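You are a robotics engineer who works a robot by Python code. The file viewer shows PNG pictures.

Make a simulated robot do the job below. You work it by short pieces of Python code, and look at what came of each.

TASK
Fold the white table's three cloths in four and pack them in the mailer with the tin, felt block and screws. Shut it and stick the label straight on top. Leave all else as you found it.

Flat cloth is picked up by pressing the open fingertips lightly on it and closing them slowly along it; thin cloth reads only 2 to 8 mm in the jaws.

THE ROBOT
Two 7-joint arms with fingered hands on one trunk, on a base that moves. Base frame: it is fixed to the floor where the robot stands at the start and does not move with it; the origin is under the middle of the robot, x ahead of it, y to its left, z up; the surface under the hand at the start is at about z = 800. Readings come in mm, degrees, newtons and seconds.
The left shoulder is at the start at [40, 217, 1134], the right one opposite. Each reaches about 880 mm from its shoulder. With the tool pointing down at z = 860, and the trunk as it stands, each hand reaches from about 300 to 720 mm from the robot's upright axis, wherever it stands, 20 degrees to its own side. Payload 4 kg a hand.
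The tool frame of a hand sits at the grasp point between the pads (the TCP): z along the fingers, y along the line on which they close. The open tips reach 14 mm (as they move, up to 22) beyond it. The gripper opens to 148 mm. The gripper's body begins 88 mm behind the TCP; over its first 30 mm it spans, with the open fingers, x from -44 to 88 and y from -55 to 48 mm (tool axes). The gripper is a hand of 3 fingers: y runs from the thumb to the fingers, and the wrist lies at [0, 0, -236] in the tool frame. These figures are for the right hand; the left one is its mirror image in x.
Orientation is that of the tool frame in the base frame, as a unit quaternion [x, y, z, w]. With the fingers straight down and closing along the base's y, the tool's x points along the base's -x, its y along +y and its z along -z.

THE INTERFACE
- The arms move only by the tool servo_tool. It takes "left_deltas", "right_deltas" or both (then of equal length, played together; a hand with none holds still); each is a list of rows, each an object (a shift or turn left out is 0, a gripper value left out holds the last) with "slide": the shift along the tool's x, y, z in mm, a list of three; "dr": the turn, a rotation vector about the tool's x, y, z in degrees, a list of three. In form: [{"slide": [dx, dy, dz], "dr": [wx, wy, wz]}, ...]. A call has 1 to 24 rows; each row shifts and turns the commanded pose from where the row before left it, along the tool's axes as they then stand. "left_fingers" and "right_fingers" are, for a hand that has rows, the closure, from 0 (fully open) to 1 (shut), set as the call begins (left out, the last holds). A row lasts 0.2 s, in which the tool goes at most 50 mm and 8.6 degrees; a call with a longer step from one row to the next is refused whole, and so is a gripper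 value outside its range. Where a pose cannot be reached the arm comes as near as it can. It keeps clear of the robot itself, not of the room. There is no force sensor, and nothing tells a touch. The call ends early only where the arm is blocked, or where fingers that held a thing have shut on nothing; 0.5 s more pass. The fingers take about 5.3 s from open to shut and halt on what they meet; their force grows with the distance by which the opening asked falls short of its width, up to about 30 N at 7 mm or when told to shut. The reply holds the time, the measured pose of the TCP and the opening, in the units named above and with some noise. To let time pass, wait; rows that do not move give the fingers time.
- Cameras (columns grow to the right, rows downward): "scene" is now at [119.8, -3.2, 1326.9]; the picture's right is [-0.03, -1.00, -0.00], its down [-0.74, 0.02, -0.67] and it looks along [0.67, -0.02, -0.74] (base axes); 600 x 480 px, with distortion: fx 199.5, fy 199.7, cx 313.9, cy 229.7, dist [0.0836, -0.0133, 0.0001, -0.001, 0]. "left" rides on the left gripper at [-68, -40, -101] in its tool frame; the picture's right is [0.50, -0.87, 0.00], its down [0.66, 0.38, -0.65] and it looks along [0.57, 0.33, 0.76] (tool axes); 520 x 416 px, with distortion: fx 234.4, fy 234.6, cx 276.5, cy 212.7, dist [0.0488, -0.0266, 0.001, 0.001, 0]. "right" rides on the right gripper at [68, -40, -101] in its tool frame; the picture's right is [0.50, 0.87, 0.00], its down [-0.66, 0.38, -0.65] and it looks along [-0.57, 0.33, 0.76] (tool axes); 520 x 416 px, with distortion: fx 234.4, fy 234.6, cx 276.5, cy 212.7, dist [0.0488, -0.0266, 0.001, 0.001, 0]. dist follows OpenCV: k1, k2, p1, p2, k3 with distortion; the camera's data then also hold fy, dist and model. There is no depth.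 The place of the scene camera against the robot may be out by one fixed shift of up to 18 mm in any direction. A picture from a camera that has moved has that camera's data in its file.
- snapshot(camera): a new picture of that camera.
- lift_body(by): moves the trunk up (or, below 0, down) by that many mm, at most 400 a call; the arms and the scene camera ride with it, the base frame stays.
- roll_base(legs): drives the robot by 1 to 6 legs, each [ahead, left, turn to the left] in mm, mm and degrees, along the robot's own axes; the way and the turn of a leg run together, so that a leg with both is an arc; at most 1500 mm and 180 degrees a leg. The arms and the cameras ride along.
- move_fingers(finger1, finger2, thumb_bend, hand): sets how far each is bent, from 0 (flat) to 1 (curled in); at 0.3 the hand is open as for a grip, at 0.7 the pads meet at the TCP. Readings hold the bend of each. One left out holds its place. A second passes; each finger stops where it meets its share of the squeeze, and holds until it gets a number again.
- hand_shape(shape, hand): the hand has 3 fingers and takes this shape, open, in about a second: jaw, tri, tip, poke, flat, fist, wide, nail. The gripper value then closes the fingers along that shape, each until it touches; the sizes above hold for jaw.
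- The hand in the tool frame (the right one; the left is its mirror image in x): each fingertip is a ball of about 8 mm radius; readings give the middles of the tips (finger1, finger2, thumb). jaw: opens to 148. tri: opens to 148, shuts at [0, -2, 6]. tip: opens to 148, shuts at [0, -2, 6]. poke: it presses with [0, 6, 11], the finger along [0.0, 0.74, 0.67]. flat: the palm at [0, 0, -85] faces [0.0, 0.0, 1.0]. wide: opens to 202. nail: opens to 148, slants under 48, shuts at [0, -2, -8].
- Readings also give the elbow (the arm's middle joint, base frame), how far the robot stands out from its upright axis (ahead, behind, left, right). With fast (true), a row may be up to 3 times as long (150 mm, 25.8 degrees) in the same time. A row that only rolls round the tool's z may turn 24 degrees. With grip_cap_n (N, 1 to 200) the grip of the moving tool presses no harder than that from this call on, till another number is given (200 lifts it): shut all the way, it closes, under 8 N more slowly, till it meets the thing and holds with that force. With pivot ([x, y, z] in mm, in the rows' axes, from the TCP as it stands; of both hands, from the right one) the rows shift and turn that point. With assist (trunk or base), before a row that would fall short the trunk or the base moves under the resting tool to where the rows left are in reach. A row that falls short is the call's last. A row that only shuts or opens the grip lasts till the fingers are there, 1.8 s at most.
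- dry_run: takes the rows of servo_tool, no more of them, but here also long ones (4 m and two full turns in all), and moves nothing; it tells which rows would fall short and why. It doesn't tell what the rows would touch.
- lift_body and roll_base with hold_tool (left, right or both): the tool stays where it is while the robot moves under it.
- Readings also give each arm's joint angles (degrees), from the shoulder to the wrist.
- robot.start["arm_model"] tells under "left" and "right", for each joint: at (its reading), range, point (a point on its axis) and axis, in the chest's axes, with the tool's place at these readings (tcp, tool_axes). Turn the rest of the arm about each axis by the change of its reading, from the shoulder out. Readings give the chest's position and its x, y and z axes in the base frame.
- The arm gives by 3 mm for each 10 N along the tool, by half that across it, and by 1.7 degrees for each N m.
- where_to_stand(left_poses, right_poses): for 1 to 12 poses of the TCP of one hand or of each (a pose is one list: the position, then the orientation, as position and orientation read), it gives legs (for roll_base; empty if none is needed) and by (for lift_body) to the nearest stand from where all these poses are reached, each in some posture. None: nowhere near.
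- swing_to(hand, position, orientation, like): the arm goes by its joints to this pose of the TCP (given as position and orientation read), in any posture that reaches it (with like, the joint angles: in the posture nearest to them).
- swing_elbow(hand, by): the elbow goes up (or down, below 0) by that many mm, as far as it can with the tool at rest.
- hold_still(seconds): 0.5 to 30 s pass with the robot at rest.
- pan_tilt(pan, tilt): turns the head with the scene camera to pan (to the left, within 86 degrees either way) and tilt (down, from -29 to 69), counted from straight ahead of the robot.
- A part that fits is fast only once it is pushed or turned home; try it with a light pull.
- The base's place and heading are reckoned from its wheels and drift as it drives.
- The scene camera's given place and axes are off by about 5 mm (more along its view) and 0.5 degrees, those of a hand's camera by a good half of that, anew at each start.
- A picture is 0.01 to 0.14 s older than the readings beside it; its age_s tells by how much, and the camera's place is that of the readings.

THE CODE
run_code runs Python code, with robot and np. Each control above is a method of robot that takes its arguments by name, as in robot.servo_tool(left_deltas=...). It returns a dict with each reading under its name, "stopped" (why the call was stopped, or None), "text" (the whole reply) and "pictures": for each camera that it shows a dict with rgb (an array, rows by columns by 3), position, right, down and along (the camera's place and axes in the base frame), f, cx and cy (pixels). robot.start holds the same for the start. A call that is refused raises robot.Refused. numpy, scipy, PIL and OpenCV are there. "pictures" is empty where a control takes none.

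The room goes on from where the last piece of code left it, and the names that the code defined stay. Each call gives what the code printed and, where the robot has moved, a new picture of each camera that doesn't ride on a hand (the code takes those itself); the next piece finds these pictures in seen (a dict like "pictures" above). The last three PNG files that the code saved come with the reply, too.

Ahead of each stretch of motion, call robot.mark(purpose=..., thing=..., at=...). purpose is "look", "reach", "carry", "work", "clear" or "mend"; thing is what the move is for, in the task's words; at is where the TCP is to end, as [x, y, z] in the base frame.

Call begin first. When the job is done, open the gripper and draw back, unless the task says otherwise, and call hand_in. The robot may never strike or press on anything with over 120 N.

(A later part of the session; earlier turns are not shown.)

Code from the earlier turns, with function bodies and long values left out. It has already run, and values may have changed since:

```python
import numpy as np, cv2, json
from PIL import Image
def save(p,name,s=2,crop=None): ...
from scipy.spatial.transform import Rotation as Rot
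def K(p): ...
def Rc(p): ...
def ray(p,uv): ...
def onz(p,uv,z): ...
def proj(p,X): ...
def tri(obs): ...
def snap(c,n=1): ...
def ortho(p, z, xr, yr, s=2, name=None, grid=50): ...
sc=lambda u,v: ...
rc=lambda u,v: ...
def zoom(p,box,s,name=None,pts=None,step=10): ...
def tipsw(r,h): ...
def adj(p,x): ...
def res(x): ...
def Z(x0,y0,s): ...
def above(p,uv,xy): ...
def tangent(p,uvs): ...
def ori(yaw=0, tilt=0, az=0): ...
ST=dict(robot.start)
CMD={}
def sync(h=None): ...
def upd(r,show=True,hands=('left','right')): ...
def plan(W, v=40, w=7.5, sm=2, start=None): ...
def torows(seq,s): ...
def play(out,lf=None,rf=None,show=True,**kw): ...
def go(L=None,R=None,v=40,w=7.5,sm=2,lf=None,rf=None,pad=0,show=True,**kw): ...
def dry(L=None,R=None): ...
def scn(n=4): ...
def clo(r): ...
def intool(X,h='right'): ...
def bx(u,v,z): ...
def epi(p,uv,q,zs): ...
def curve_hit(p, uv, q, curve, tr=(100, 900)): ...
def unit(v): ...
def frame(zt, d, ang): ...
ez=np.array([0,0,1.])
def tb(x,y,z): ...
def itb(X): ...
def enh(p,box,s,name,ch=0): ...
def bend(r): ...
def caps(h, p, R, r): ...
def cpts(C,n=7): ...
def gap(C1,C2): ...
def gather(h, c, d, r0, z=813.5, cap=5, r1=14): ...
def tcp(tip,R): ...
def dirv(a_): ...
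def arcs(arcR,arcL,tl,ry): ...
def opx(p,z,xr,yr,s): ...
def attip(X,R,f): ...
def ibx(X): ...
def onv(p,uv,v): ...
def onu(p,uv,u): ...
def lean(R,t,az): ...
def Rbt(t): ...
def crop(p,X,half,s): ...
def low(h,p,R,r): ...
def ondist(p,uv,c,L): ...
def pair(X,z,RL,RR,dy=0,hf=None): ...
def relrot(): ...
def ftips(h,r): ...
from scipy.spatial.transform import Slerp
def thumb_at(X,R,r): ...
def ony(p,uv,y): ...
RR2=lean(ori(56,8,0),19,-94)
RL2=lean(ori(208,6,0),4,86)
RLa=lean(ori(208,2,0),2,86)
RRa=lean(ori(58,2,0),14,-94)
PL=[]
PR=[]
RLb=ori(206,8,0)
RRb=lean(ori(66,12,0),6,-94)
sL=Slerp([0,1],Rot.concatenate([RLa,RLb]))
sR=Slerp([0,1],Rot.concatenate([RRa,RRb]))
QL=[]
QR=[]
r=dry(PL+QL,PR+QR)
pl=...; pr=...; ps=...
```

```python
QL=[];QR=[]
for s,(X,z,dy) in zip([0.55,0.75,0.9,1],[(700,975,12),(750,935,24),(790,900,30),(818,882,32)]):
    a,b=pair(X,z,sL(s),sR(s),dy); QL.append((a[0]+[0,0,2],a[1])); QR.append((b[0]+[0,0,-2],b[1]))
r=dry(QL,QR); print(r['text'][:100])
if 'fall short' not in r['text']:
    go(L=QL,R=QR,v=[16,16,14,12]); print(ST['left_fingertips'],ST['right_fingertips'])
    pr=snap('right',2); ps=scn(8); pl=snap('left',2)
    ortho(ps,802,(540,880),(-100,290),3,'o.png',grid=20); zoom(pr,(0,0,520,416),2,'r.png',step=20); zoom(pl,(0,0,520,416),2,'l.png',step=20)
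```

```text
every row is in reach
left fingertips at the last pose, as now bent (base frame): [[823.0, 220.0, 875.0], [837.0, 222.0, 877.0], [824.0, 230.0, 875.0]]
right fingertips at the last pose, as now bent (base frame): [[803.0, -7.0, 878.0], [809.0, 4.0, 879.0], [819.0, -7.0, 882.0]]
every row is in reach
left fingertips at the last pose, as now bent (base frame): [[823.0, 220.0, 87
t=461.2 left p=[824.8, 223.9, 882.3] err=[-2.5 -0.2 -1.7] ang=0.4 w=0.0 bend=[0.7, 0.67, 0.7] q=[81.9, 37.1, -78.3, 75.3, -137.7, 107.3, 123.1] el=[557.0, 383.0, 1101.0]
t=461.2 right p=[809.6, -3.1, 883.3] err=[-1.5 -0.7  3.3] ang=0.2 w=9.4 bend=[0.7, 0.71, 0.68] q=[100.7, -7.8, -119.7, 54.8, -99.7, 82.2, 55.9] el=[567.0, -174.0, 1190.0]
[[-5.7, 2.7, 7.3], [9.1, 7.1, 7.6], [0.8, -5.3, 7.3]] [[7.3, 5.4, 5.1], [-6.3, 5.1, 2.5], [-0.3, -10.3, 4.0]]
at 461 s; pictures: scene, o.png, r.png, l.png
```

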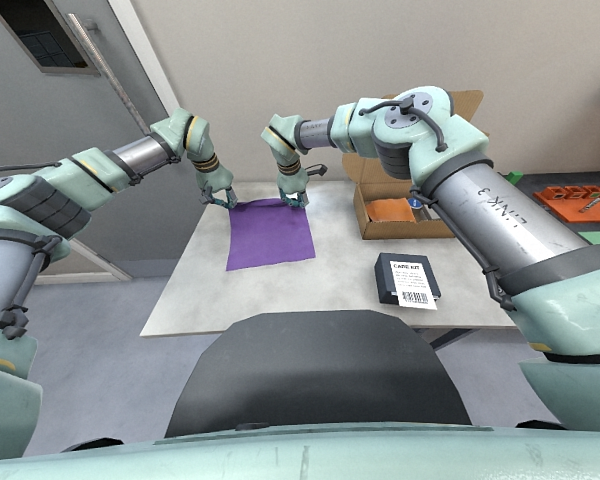

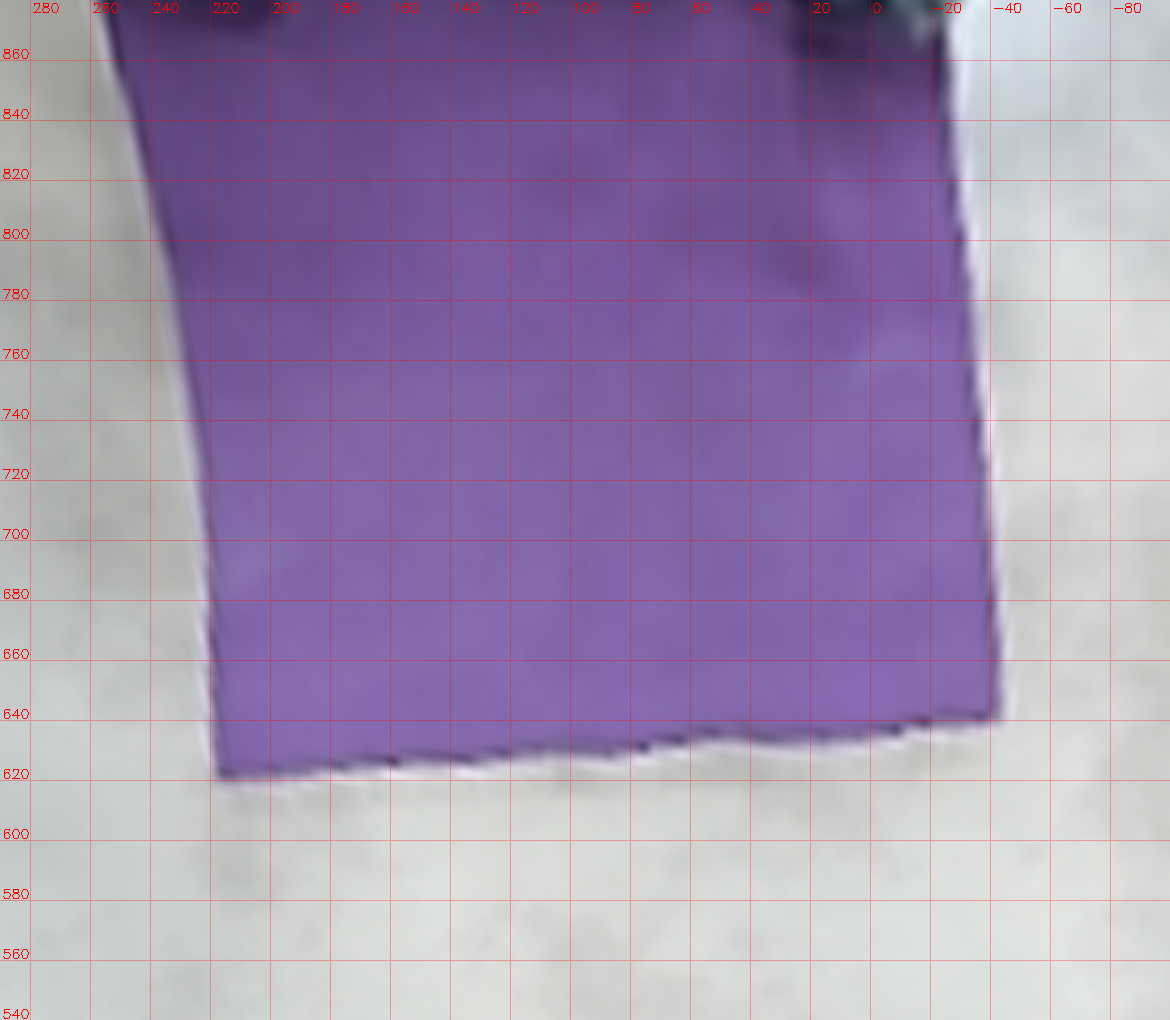

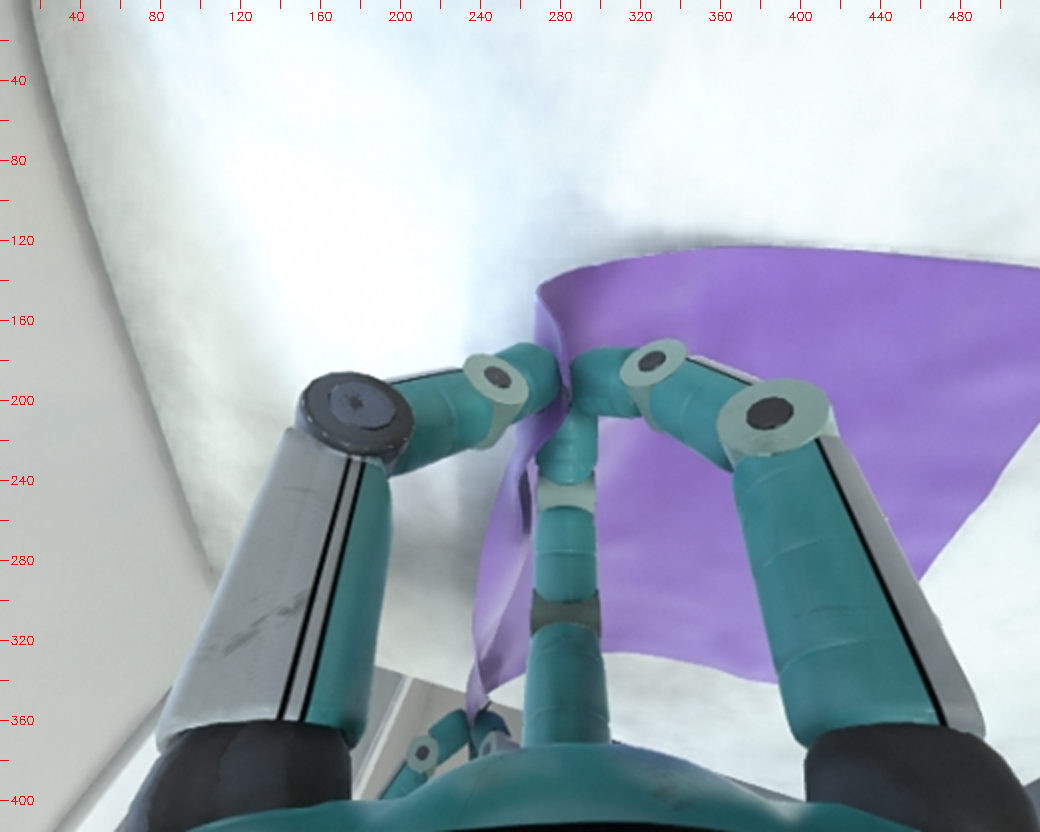

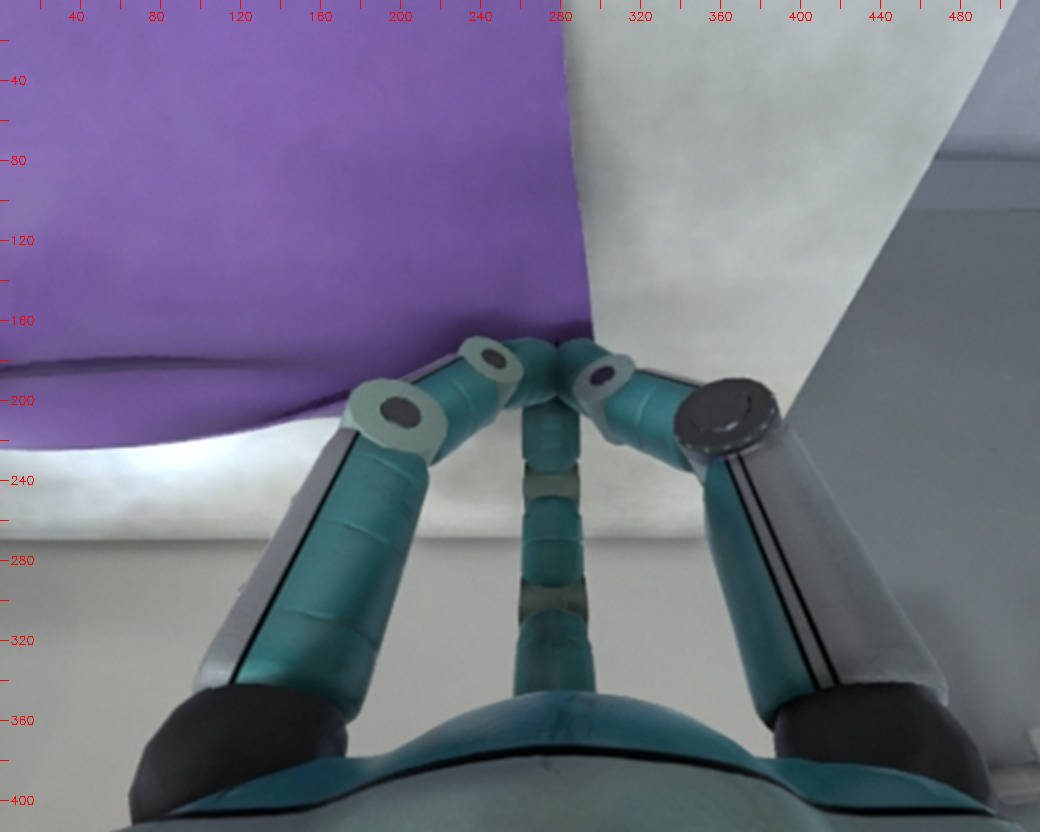

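```python
print(onz(pr,[(519,212),(490,252),(461,289),(519,133),(440,125)],802))
ax_=dirv(4.1); ay_=dirv(94.1)
TL=np.array([620,218,0.])+29*ax_-23*ay_; TR=np.array([639,-44,0.])+17*ax_+13*ay_
def arc(s,h,ln,k=1.0):
    RL=ori(206+8*k,ln,4); RR=lean(ori(66+24*k,ln,4),6,-90)
    return (tcp(TL+s*ax_+(794+h+1.0)*ez+[0.5,0,0],RL),RL),(tcp(TR+s*ax_+(794+h-1.5)*ez+[0.5,0.5,0],RR),RR)
A_=[arc(130,93,9,0.3),arc(85,85,9,0.6),arc(45,66,11,0.9),arc(18,46,13,1)]
r=dry([a for a,b in A_],[b for a,b in A_]); print(r['text'][:100])
if 'fall short' not in r['text']:
    go(L=[a for a,b in A_],R=[b for a,b in A_],v=[14,15,13,9]); print(tipsw(ST,'left').mean(0),tipsw(ST,'right').mean(0))
    pr=snap('right',2); ps=scn(8); pl=snap('left',2)
    zoom(ps,(180,200,350,300),6,'s.png',step=10); ortho(pr,802,(590,790),(-80,100),4,'r.png',grid=20); ortho(pl,802,(580,780),(80,270),4,'l.png',grid=20)
```

```text
[[629.2  10.6 802. ]
 [625.4  52.6 802. ]
 [622.3 102.8 802. ]
 [665.3 -44.3 802. ]
 [713.9 -40.9 802. ]]
every row is in reach
left fingertips at the last pose, as now bent (base frame): [[665.0, 193.0, 838.0], [678.0, 198.0, 841.0], [664.0, 203.0, 838.0]]
right fingertips at the last pose, as now bent (base frame): [[666.0, -35.0, 843.0], [667.0, -22.0, 843.0], [681.0, -28.0, 845.0]]
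every row is in reach
left fingertips at the last pose, as now bent (base frame): [[665.0, 193.0, 83
t=465.5 left p=[665.4, 198.5, 844.5] err=[-2.3  0.2 -2.3] ang=0.2 w=0.0 bend=[0.7, 0.67, 0.7] q=[70.4, 49.9, -76.4, 121.3, -151.3, 112.4, 159.9] el=[499.0, 451.0, 1059.0]
t=465.5 right p=[670.6, -27.9, 847.5] err=[-1.5 -0.4  3.2] ang=0.2 w=9.4 bend=[0.7, 0.71, 0.68] q=[105.6, 3.3, -121.6, 100.6, -114.0, 73.6, 72.2] el=[564.0, -245.0, 1222.0]
[669.  198.2 837.7] [671.4 -28.5 843.8]
at 466 s; pictures: scene, s.png, r.png, l.png
```

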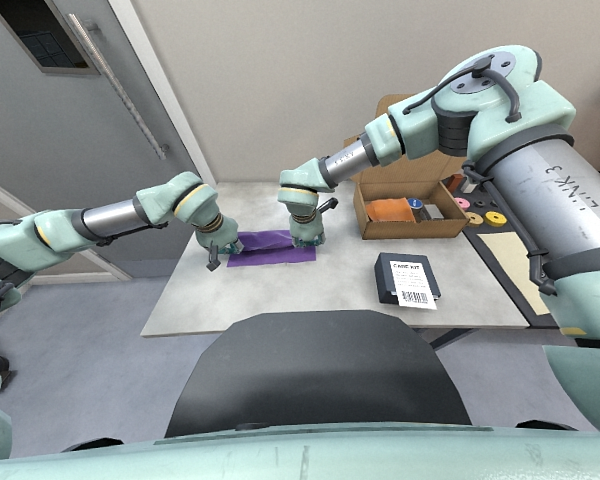

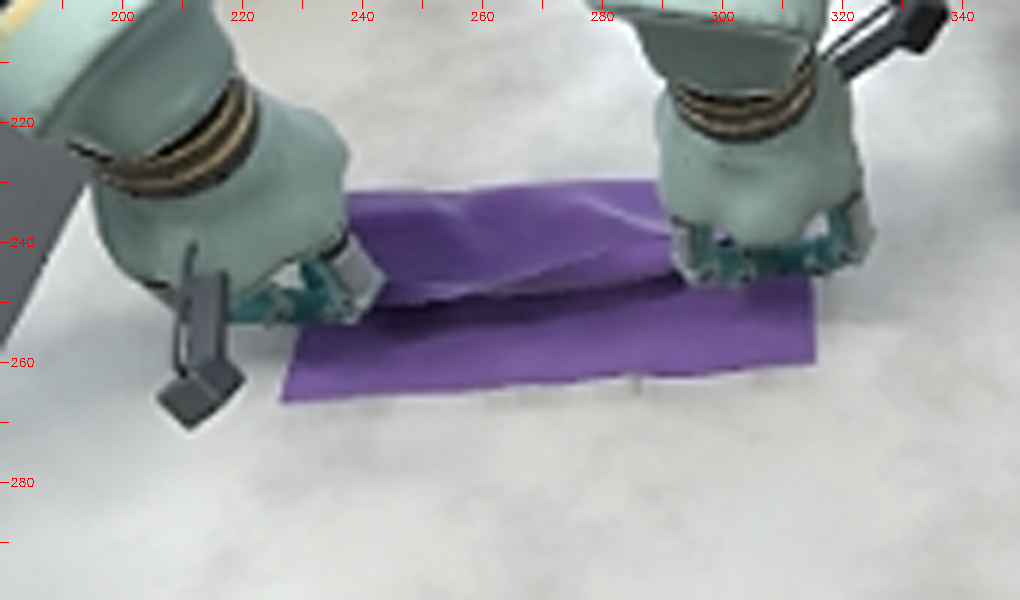

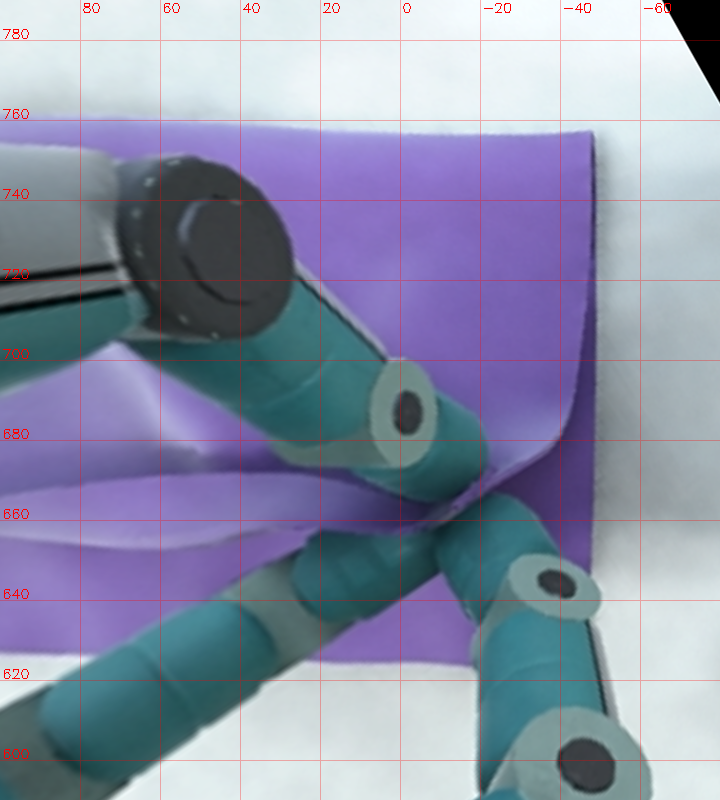

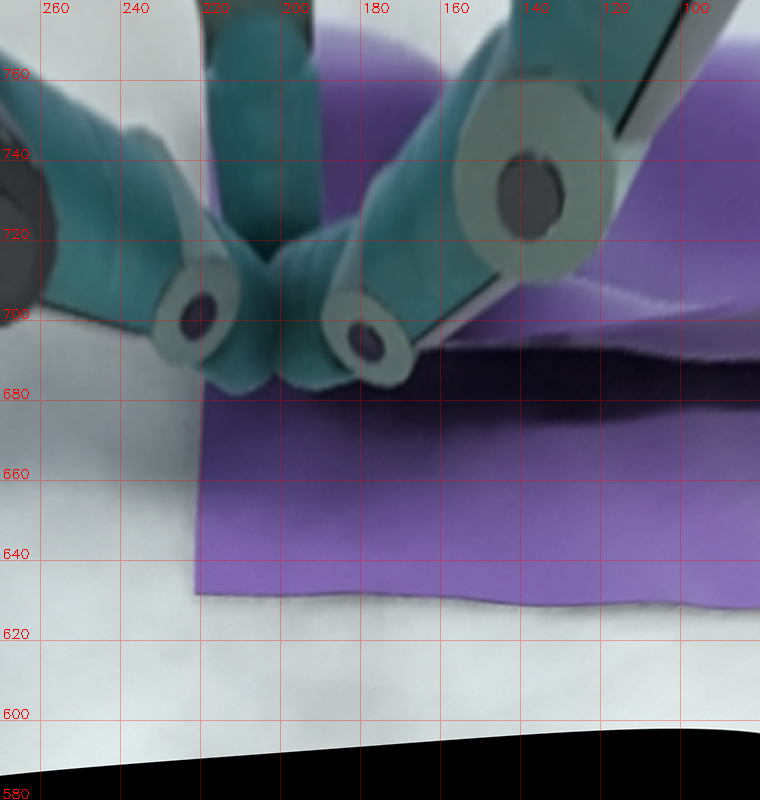

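```python
ax_=dirv(-1.5); ay_=dirv(88.5)
TL=np.array([658.5,195.3,0.]); TR=np.array([642,-32,0.])
def arc2(sl_,sr_,h,ln):
    RL=ori(210,ln,-2); RR=lean(ori(88,ln,-2),6,-90)
    return (tcp(TL+sl_*ax_+(794+h+2.5)*ez+[1,0,0],RL),RL),(tcp(TR+sr_*ax_+(794+h-3)*ez+[1,0.5,0],RR),RR)
A_=[arc2(4,11,34,14),arc2(0,0,23,15)]
go(L=[a for a,b in A_],R=[b for a,b in A_],v=[7,5]); print(tipsw(ST,'left'),tipsw(ST,'right'))
pr=snap('right',2); ps=scn(8); pl=snap('left',2)
zoom(ps,(180,200,350,300),6,'s.png',step=10); ortho(pr,802,(590,790),(-80,100),4,'r.png',grid=20); ortho(pl,802,(580,780),(80,270),4,'l.png',grid=20)
```

```text
t=467.7 left p=[655.8, 195.2, 823.3] err=[-2.1 -0.2 -2. ] ang=0.2 w=0.0 bend=[0.7, 0.67, 0.7] q=[66.3, 51.1, -76.9, 124.2, -154.5, 107.8, 160.1] el=[488.0, 457.0, 1044.0]
t=467.7 right p=[640.5, -31.0, 822.9] err=[-0.9 -0.2  3.1] ang=0.2 w=9.4 bend=[0.7, 0.71, 0.68] q=[104.4, 1.5, -124.5, 107.2, -121.5, 73.6, 85.1] el=[567.0, -234.0, 1214.0]
[[654.3 189.9 815.4]
 [668.8 193.6 819. ]
 [655.8 200.1 815.7]] [[636.4 -38.8 817.3]
 [636.4 -25.  818.5]
 [651.5 -31.2 821.7]]
at 468 s; pictures: scene, s.png, r.png, l.png
```

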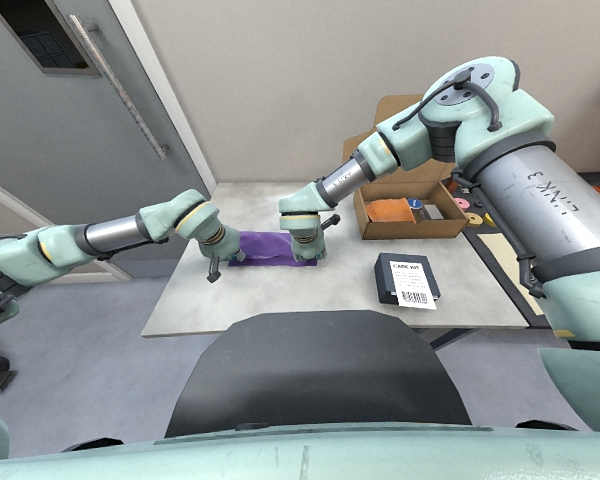

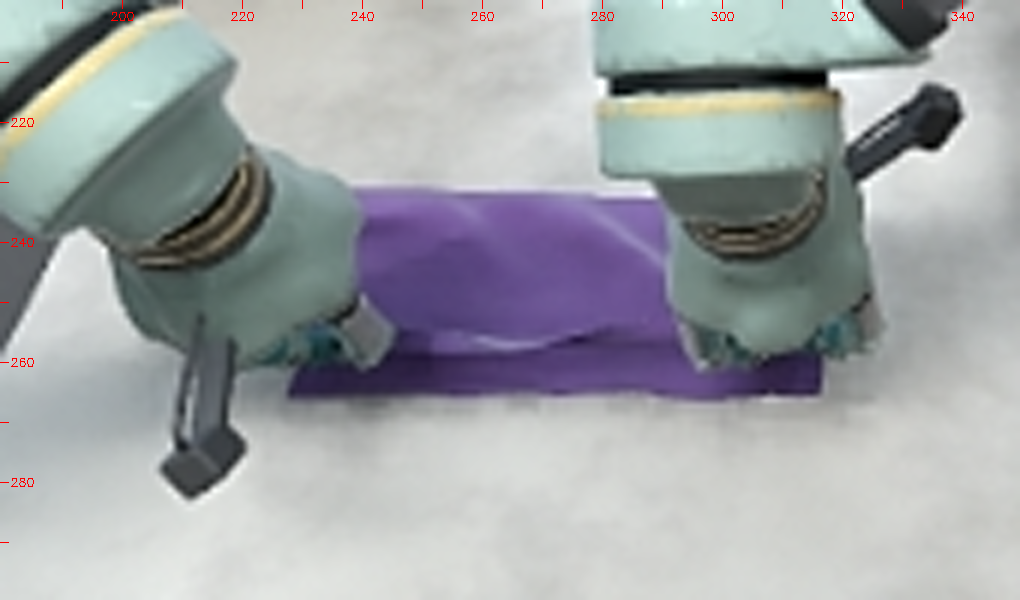

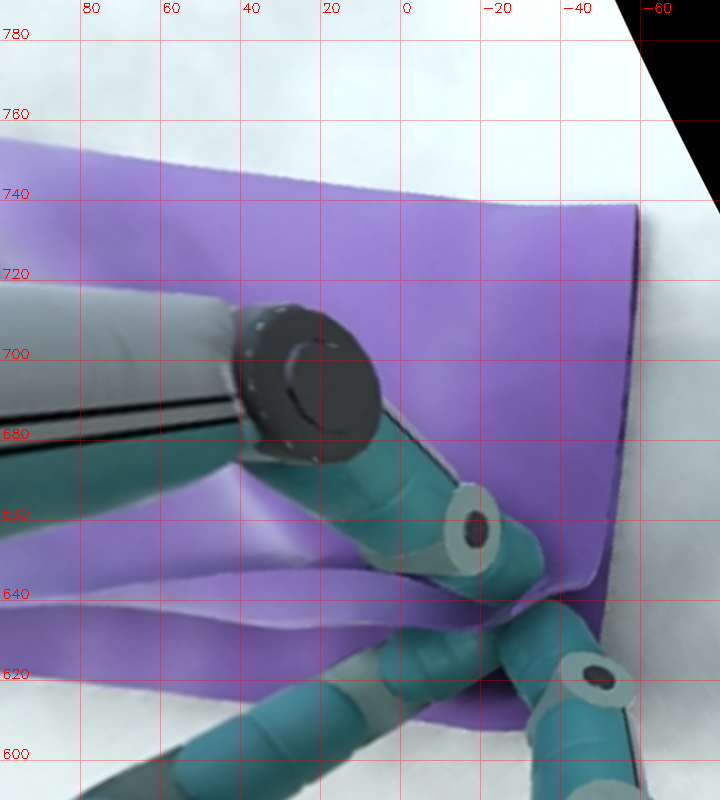

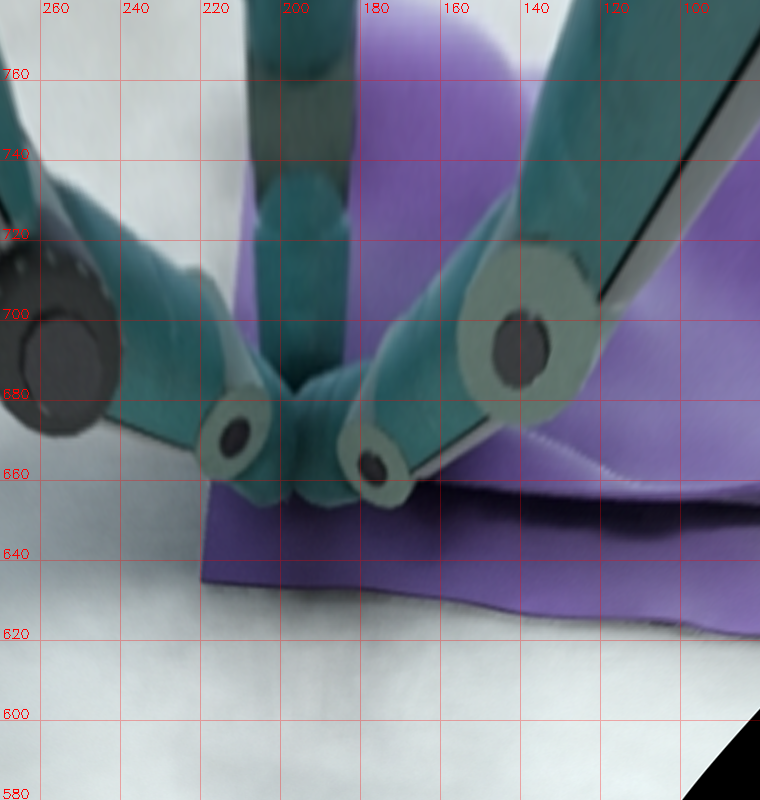

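```python
(a,RL),(b,RR)=CMD['left'],CMD['right']; a=a.copy(); b=b.copy(); ax_=dirv(-6)
robot.mark(purpose='clear',thing='purple cloth',at=[680,30,900])
go(L=[(a-4*ax_+2*ez,RL),(a-10*ax_+9*ez,RL)],R=[(b-5*ax_+2*ez,RR),(b-14*ax_+8*ez,RR)],v=3,sm=0,lf=clo(20),rf=clo(20),grip_cap_n=20)
go(L=[(a-15*ax_+34*ez,RL),(np.array([660,245,885.]),ori(190,8,-30)),(np.array([690,300,915.]),ori(150,10,-80))],R=[(b-19*ax_+34*ez,RR),(np.array([645,-5,880.]),ori(120,8,0)),(np.array([678,36,885.]),ori(174,0,0))],v=[10,14,14],w=8)
pr=snap('right',3); ps=scn(8); pl=snap('left',3)
zoom(ps,(180,190,350,300),6,'s.png',step=10); ortho(pr,804,(560,820),(-100,260),3,'r.png',grid=20); ortho(pl,804,(560,820),(-100,260),3,'l.png',grid=20)
```

```text
t=469.5 left p=[645.8, 195.8, 832.8] err=[-2.2 -0.6 -1.5] ang=0.3 w=23.4 bend=[0.63, 0.63, 0.64] q=[67.1, 51.9, -76.6, 126.8, -154.3, 109.6, 160.8] el=[486.0, 460.0, 1049.0]
t=469.5 right p=[626.6, -29.5, 830.6] err=[-0.9 -0.1  2.8] ang=0.2 w=25.9 bend=[0.64, 0.64, 0.63] q=[105.5, 1.4, -123.7, 110.2, -122.0, 74.8, 87.2] el=[565.0, -233.0, 1221.0]
t=473.2 left p=[687.7, 300.0, 913.2] err=[-2.3  0.  -1.8] ang=0.3 w=23.4 bend=[0.63, 0.63, 0.64] q=[82.9, 62.5, -78.3, 101.9, -120.2, 106.5, 69.5] el=[452.0, 504.0, 1121.0]
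t=473.2 right p=[676.6, 36.2, 887.8] err=[-1.4  0.2  2.8] ang=0.4 w=25.9 bend=[0.64, 0.64, 0.63] q=[106.6, -3.1, -117.6, 81.2, -89.5, 77.3, -34.6] el=[562.0, -202.0, 1230.0]
at 473 s; pictures: scene, s.png, r.png, l.png
```

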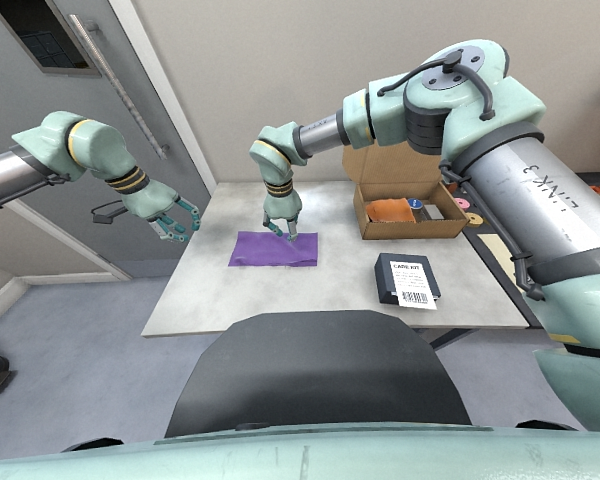

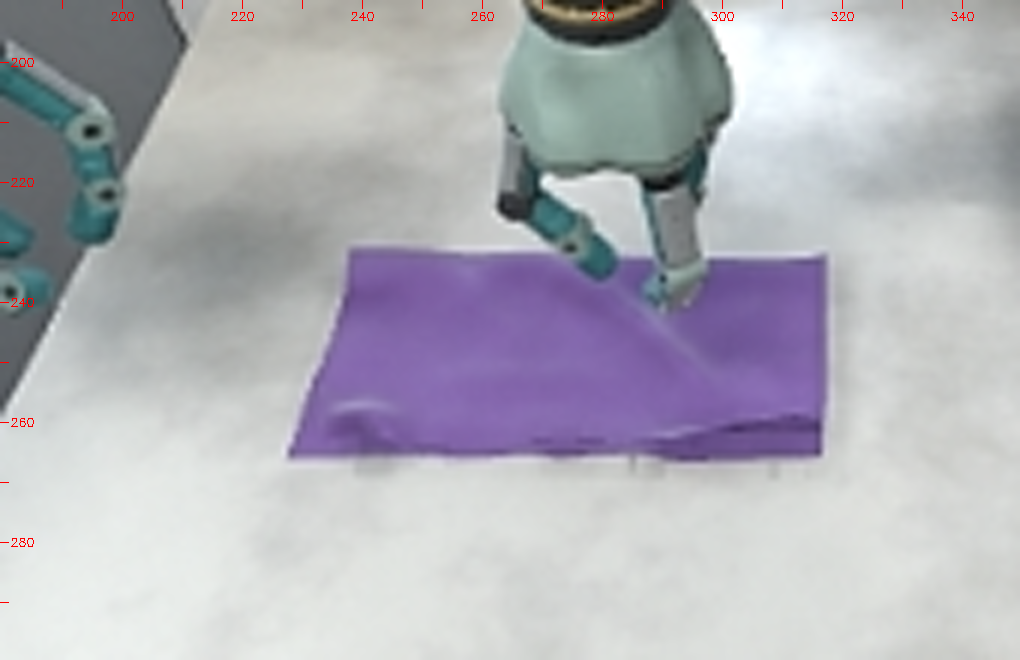

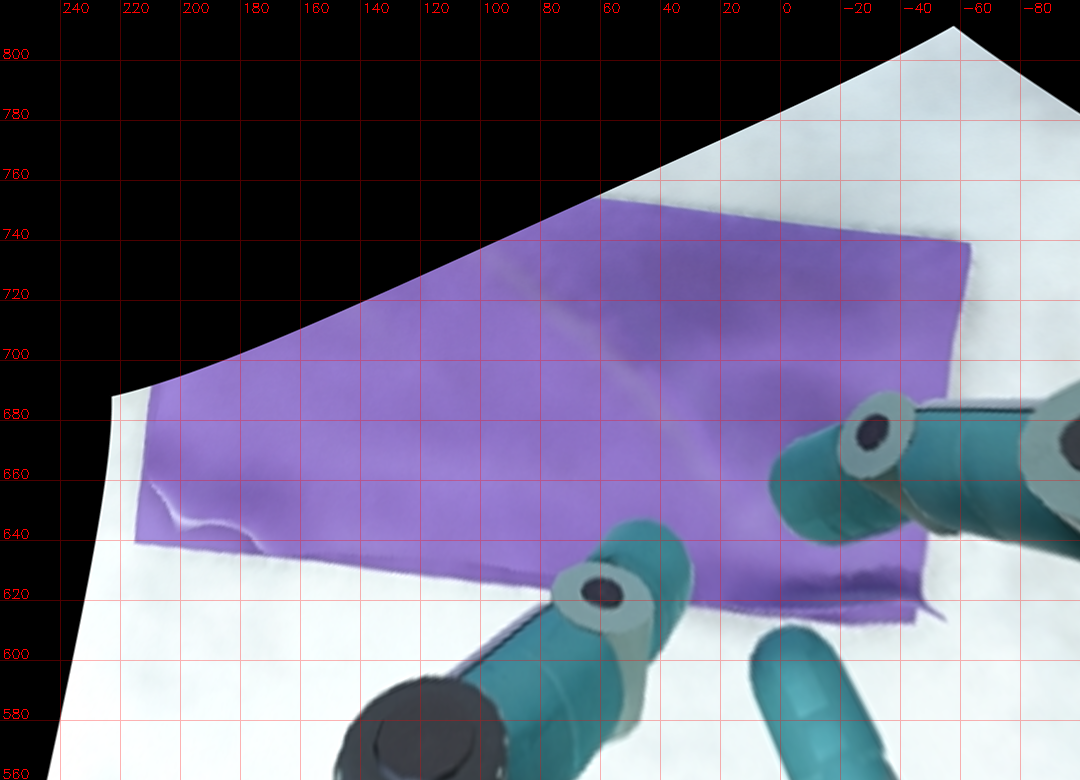

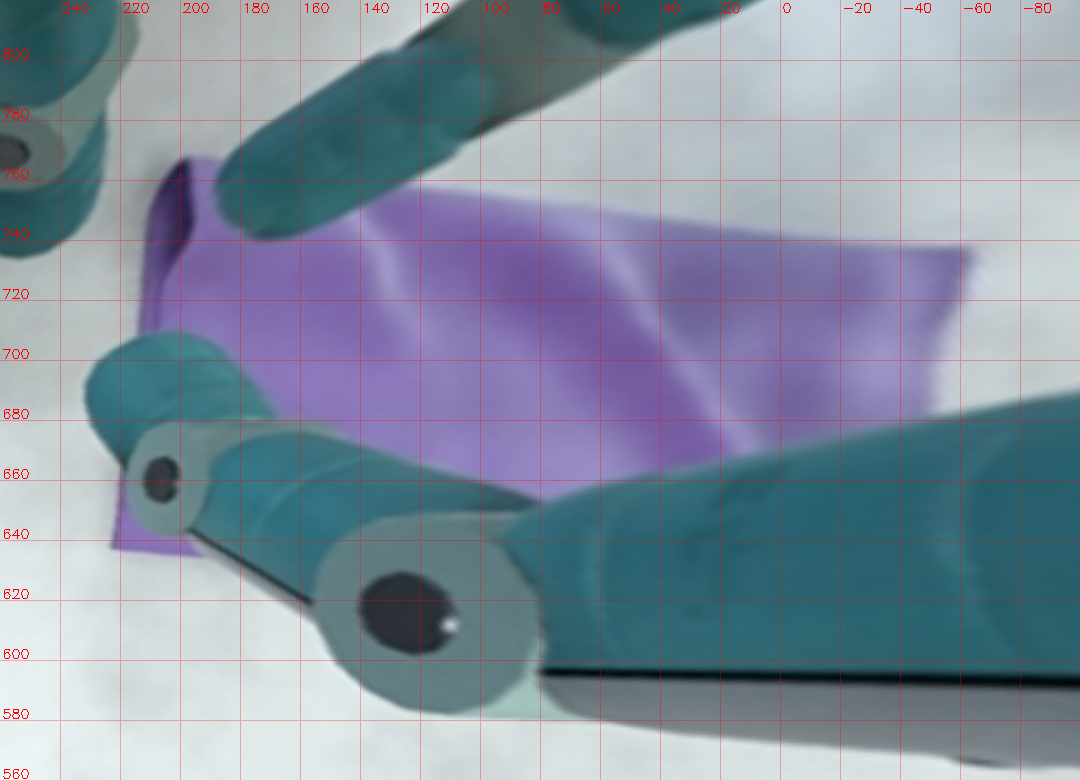

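```python
RP=ori(174,0,0); cp=np.array([689,78.5,0])-36.5*dirv(84)+[1.2,0,0]
robot.mark(purpose='reach',thing='purple cloth',at=[round(cp[0]),round(cp[1]),811])
go(R=[(cp+842*ez,RP)],v=14,grip_cap_n=30)
for i in range(4):
    r=robot.move_fingers(finger1=bend(12),finger2=bend(12),thumb_bend=bend(69),hand='right'); upd(r,hands=[]); print(ST['time'],ST['right_fingertips'])
    if ST['right_fingertips'][2][1]<-55: break
go(R=[(cp+820*ez,RP),(cp+811.2*ez,RP)],v=[8,4]); print(tipsw(ST,'right'),ST['right_fingertips'])
pr=snap('right',2); ps=scn(4)
zoom(pr,(0,0,520,416),2,'r.png',step=20); zoom(ps,(180,190,350,300),6,'s.png',step=10)
```

```text
t=474.8 right p=[685.0, 42.2, 844.7] err=[-1.4  0.   2.7] ang=0.3 w=25.9 bend=[0.64, 0.64, 0.63] q=[101.5, -5.2, -119.6, 77.0, -91.3, 74.8, -34.5] el=[568.0, -190.0, 1197.0]
475.7 [[12.5, 7.3, 6.2], [-12.6, 6.9, 5.9], [0.6, -69.4, 5.6]]
t=477.5 right p=[685.1, 42.3, 815.9] err=[-1.3  0.1  4.7] ang=0.4 w=61.9 bend=[0.68, 0.67, 0.39] q=[98.4, -5.8, -120.9, 75.6, -92.8, 72.6, -33.5] el=[571.0, -187.0, 1177.0]
[[695.9  34.7 811.1]
 [672.6  36.5 811. ]
 [692.6 111.8 810.2]] [[11.5, 6.5, 4.8], [-11.9, 7.0, 4.9], [0.5, -69.9, 6.0]]
at 478 s; pictures: scene, r.png, s.png
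```

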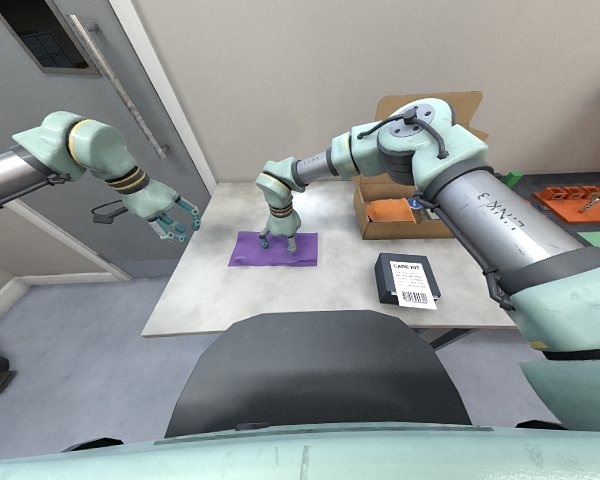

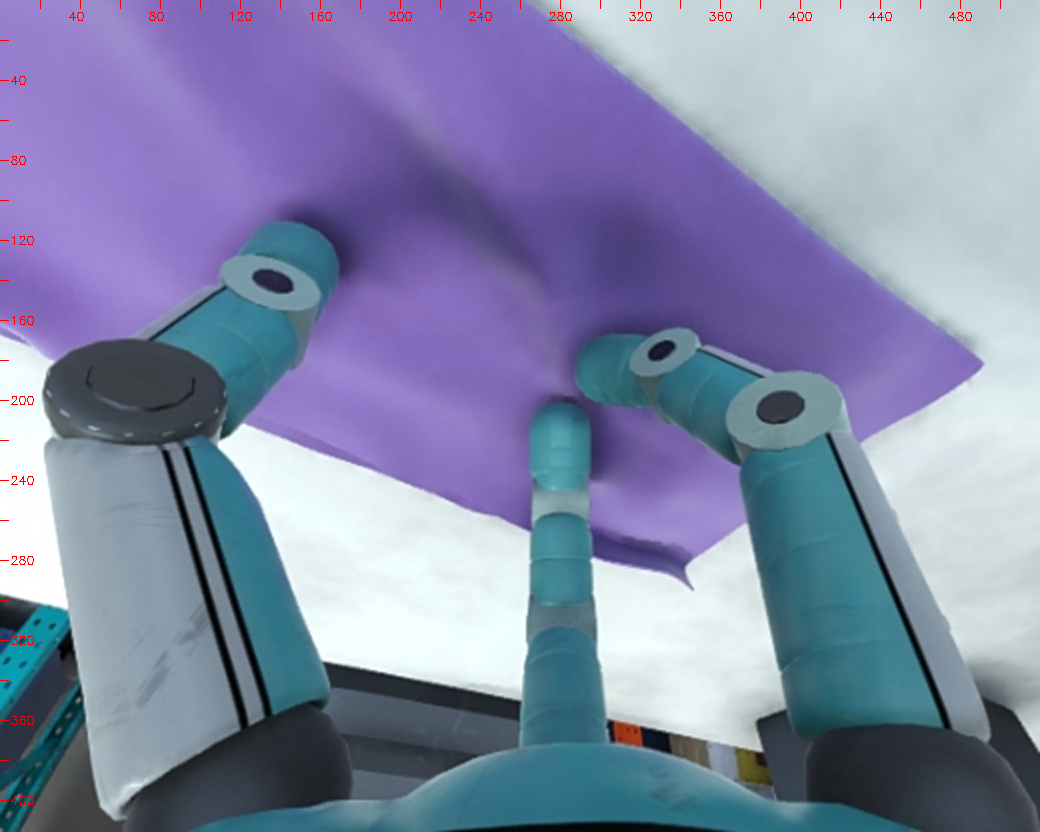

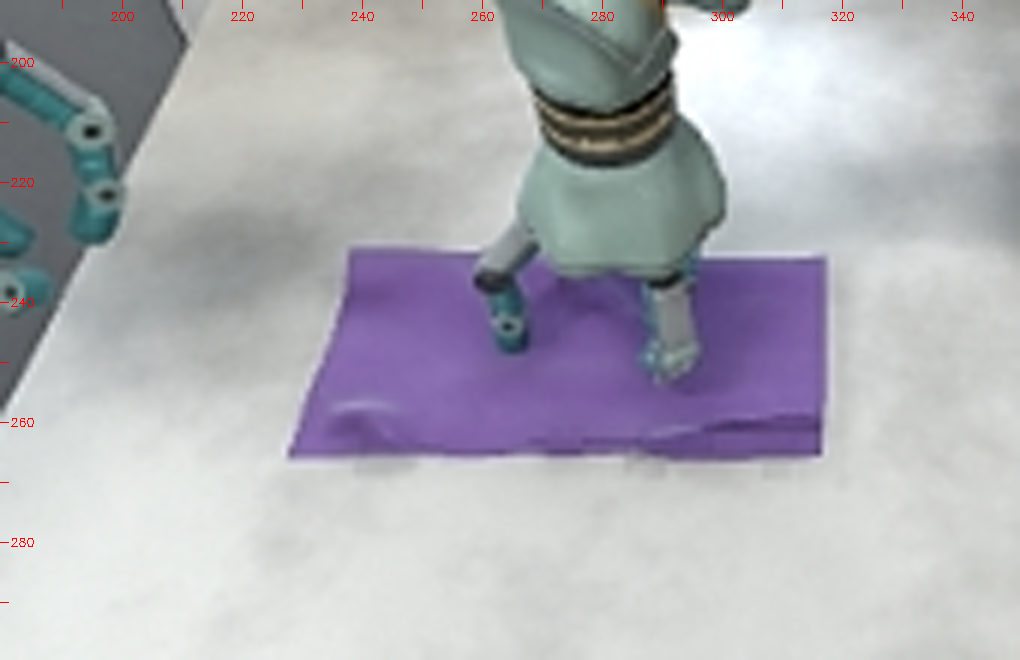

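```python
robot.mark(purpose='work',thing='purple cloth',at=[round(cp[0]),round(cp[1]),811])
ims=[]
for rr_ in (44,19):
    r=robot.move_fingers(thumb_bend=bend(rr_),hand='right'); upd(r,hands=[]); print(ST['right_fingertips'],ST['right_position'])
    ims.append(snap('right',1))
pr=snap('right',2); ps=scn(6); pl=snap('left',3)
Image.fromarray(np.hstack([zoom(p,(60,0,460,320),2,step=20)[::1,::1] for p in (ims[0],pr)])).resize((1280,512)).save('r.png'); zoom(ps,(215,205,335,285),9,'s.png',step=10); zoom(pl,(100,100,400,340),3,'l.png',step=20)
```

```text
[[11.5, 6.5, 4.8], [-12.5, 6.7, 5.6], [0.2, -44.6, 6.1]] [685.2, 42.5, 815.9]
[[11.5, 6.5, 4.8], [-11.7, 6.5, 4.6], [0.2, -18.8, 5.9]] [685.4, 43.1, 816.1]
at 479 s; pictures: scene, r.png, s.png, l.png
```

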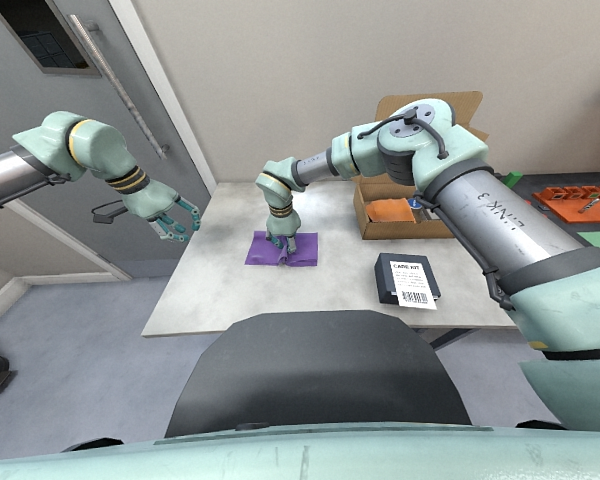

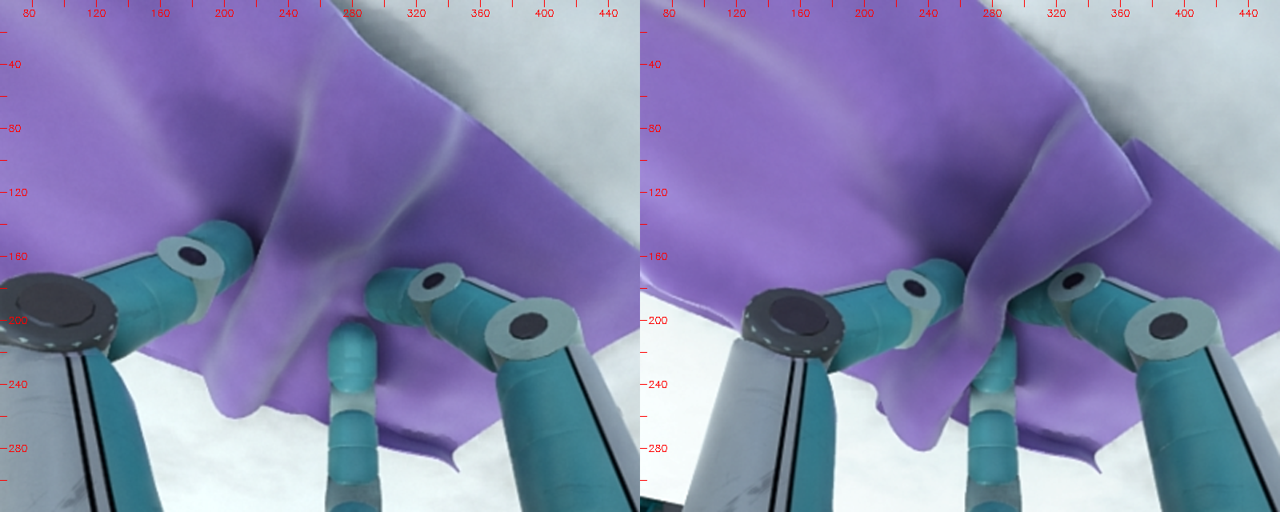

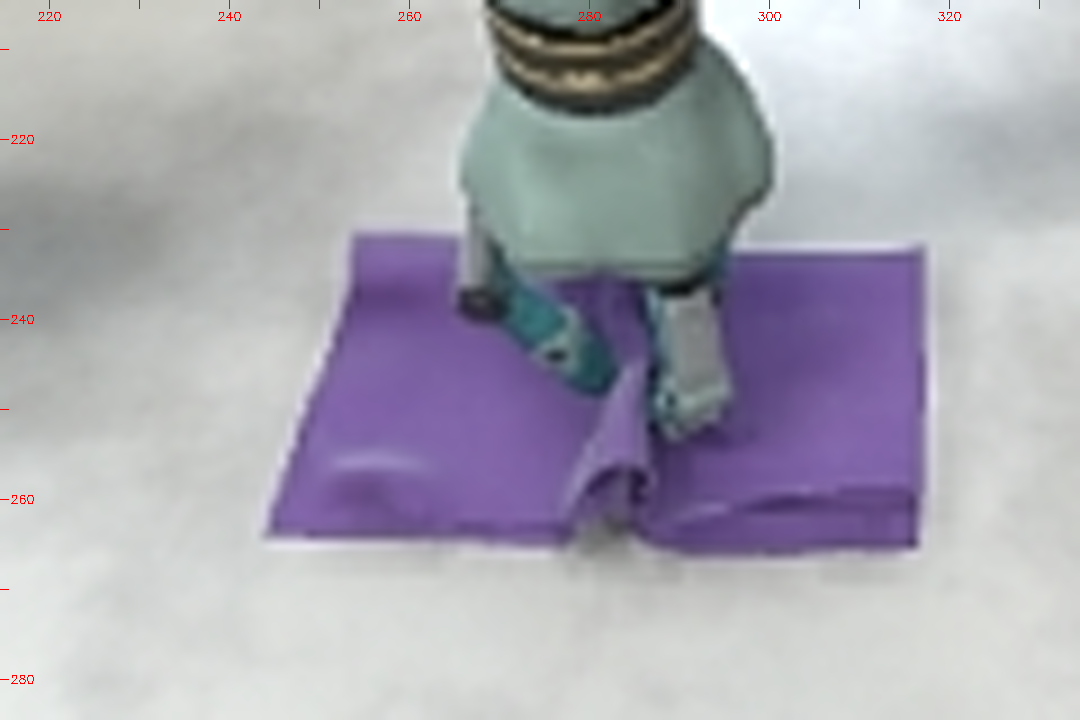

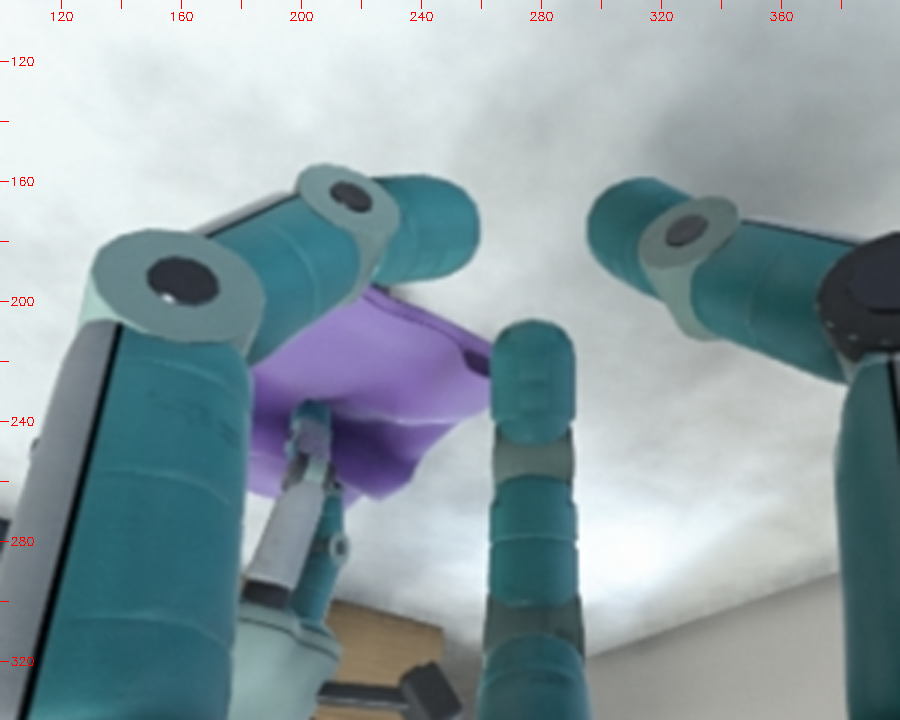

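```python
c0=CMD['right'][0].copy()
go(R=[(c0+[0,2,1.2],None)],v=0.45,sm=0,rf=1.0,grip_cap_n=9); print(ST['right_fingertips'])
go(R=[(c0+[0,2,12],None),(c0+[0,4,62],None)],v=[5,10]); print(ST['right_fingertips'])
pr=snap('right',2); ps=scn(6); pl=snap('left',3)
zoom(pr,(0,0,520,416),2,'r.png',step=20); zoom(ps,(215,195,335,285),9,'s.png',step=10); zoom(pl,(100,100,400,340),3,'l.png',step=20)
```

```text
t=481.5 right p=[685.8, 44.0, 816.9] err=[-0.6 -0.2  4.5] ang=0.5 w=2.1 bend=[0.7, 0.7, 0.69] q=[98.4, -6.0, -120.8, 75.3, -92.6, 72.7, -33.7] el=[570.0, -185.0, 1177.0]
[[4.5, 5.7, 6.2], [-6.7, 5.3, 6.3], [0.6, -11.8, 6.5]]
t=483.9 right p=[685.7, 45.9, 876.3] err=[-0.7 -0.3  3.1] ang=0.4 w=2.1 bend=[0.7, 0.7, 0.69] q=[104.6, -5.1, -117.9, 77.1, -89.7, 77.6, -36.3] el=[564.0, -190.0, 1217.0]
[[4.5, 5.7, 6.2], [-6.7, 5.3, 6.3], [0.6, -11.8, 6.5]]
at 484 s; pictures: scene, r.png, s.png, l.png
```

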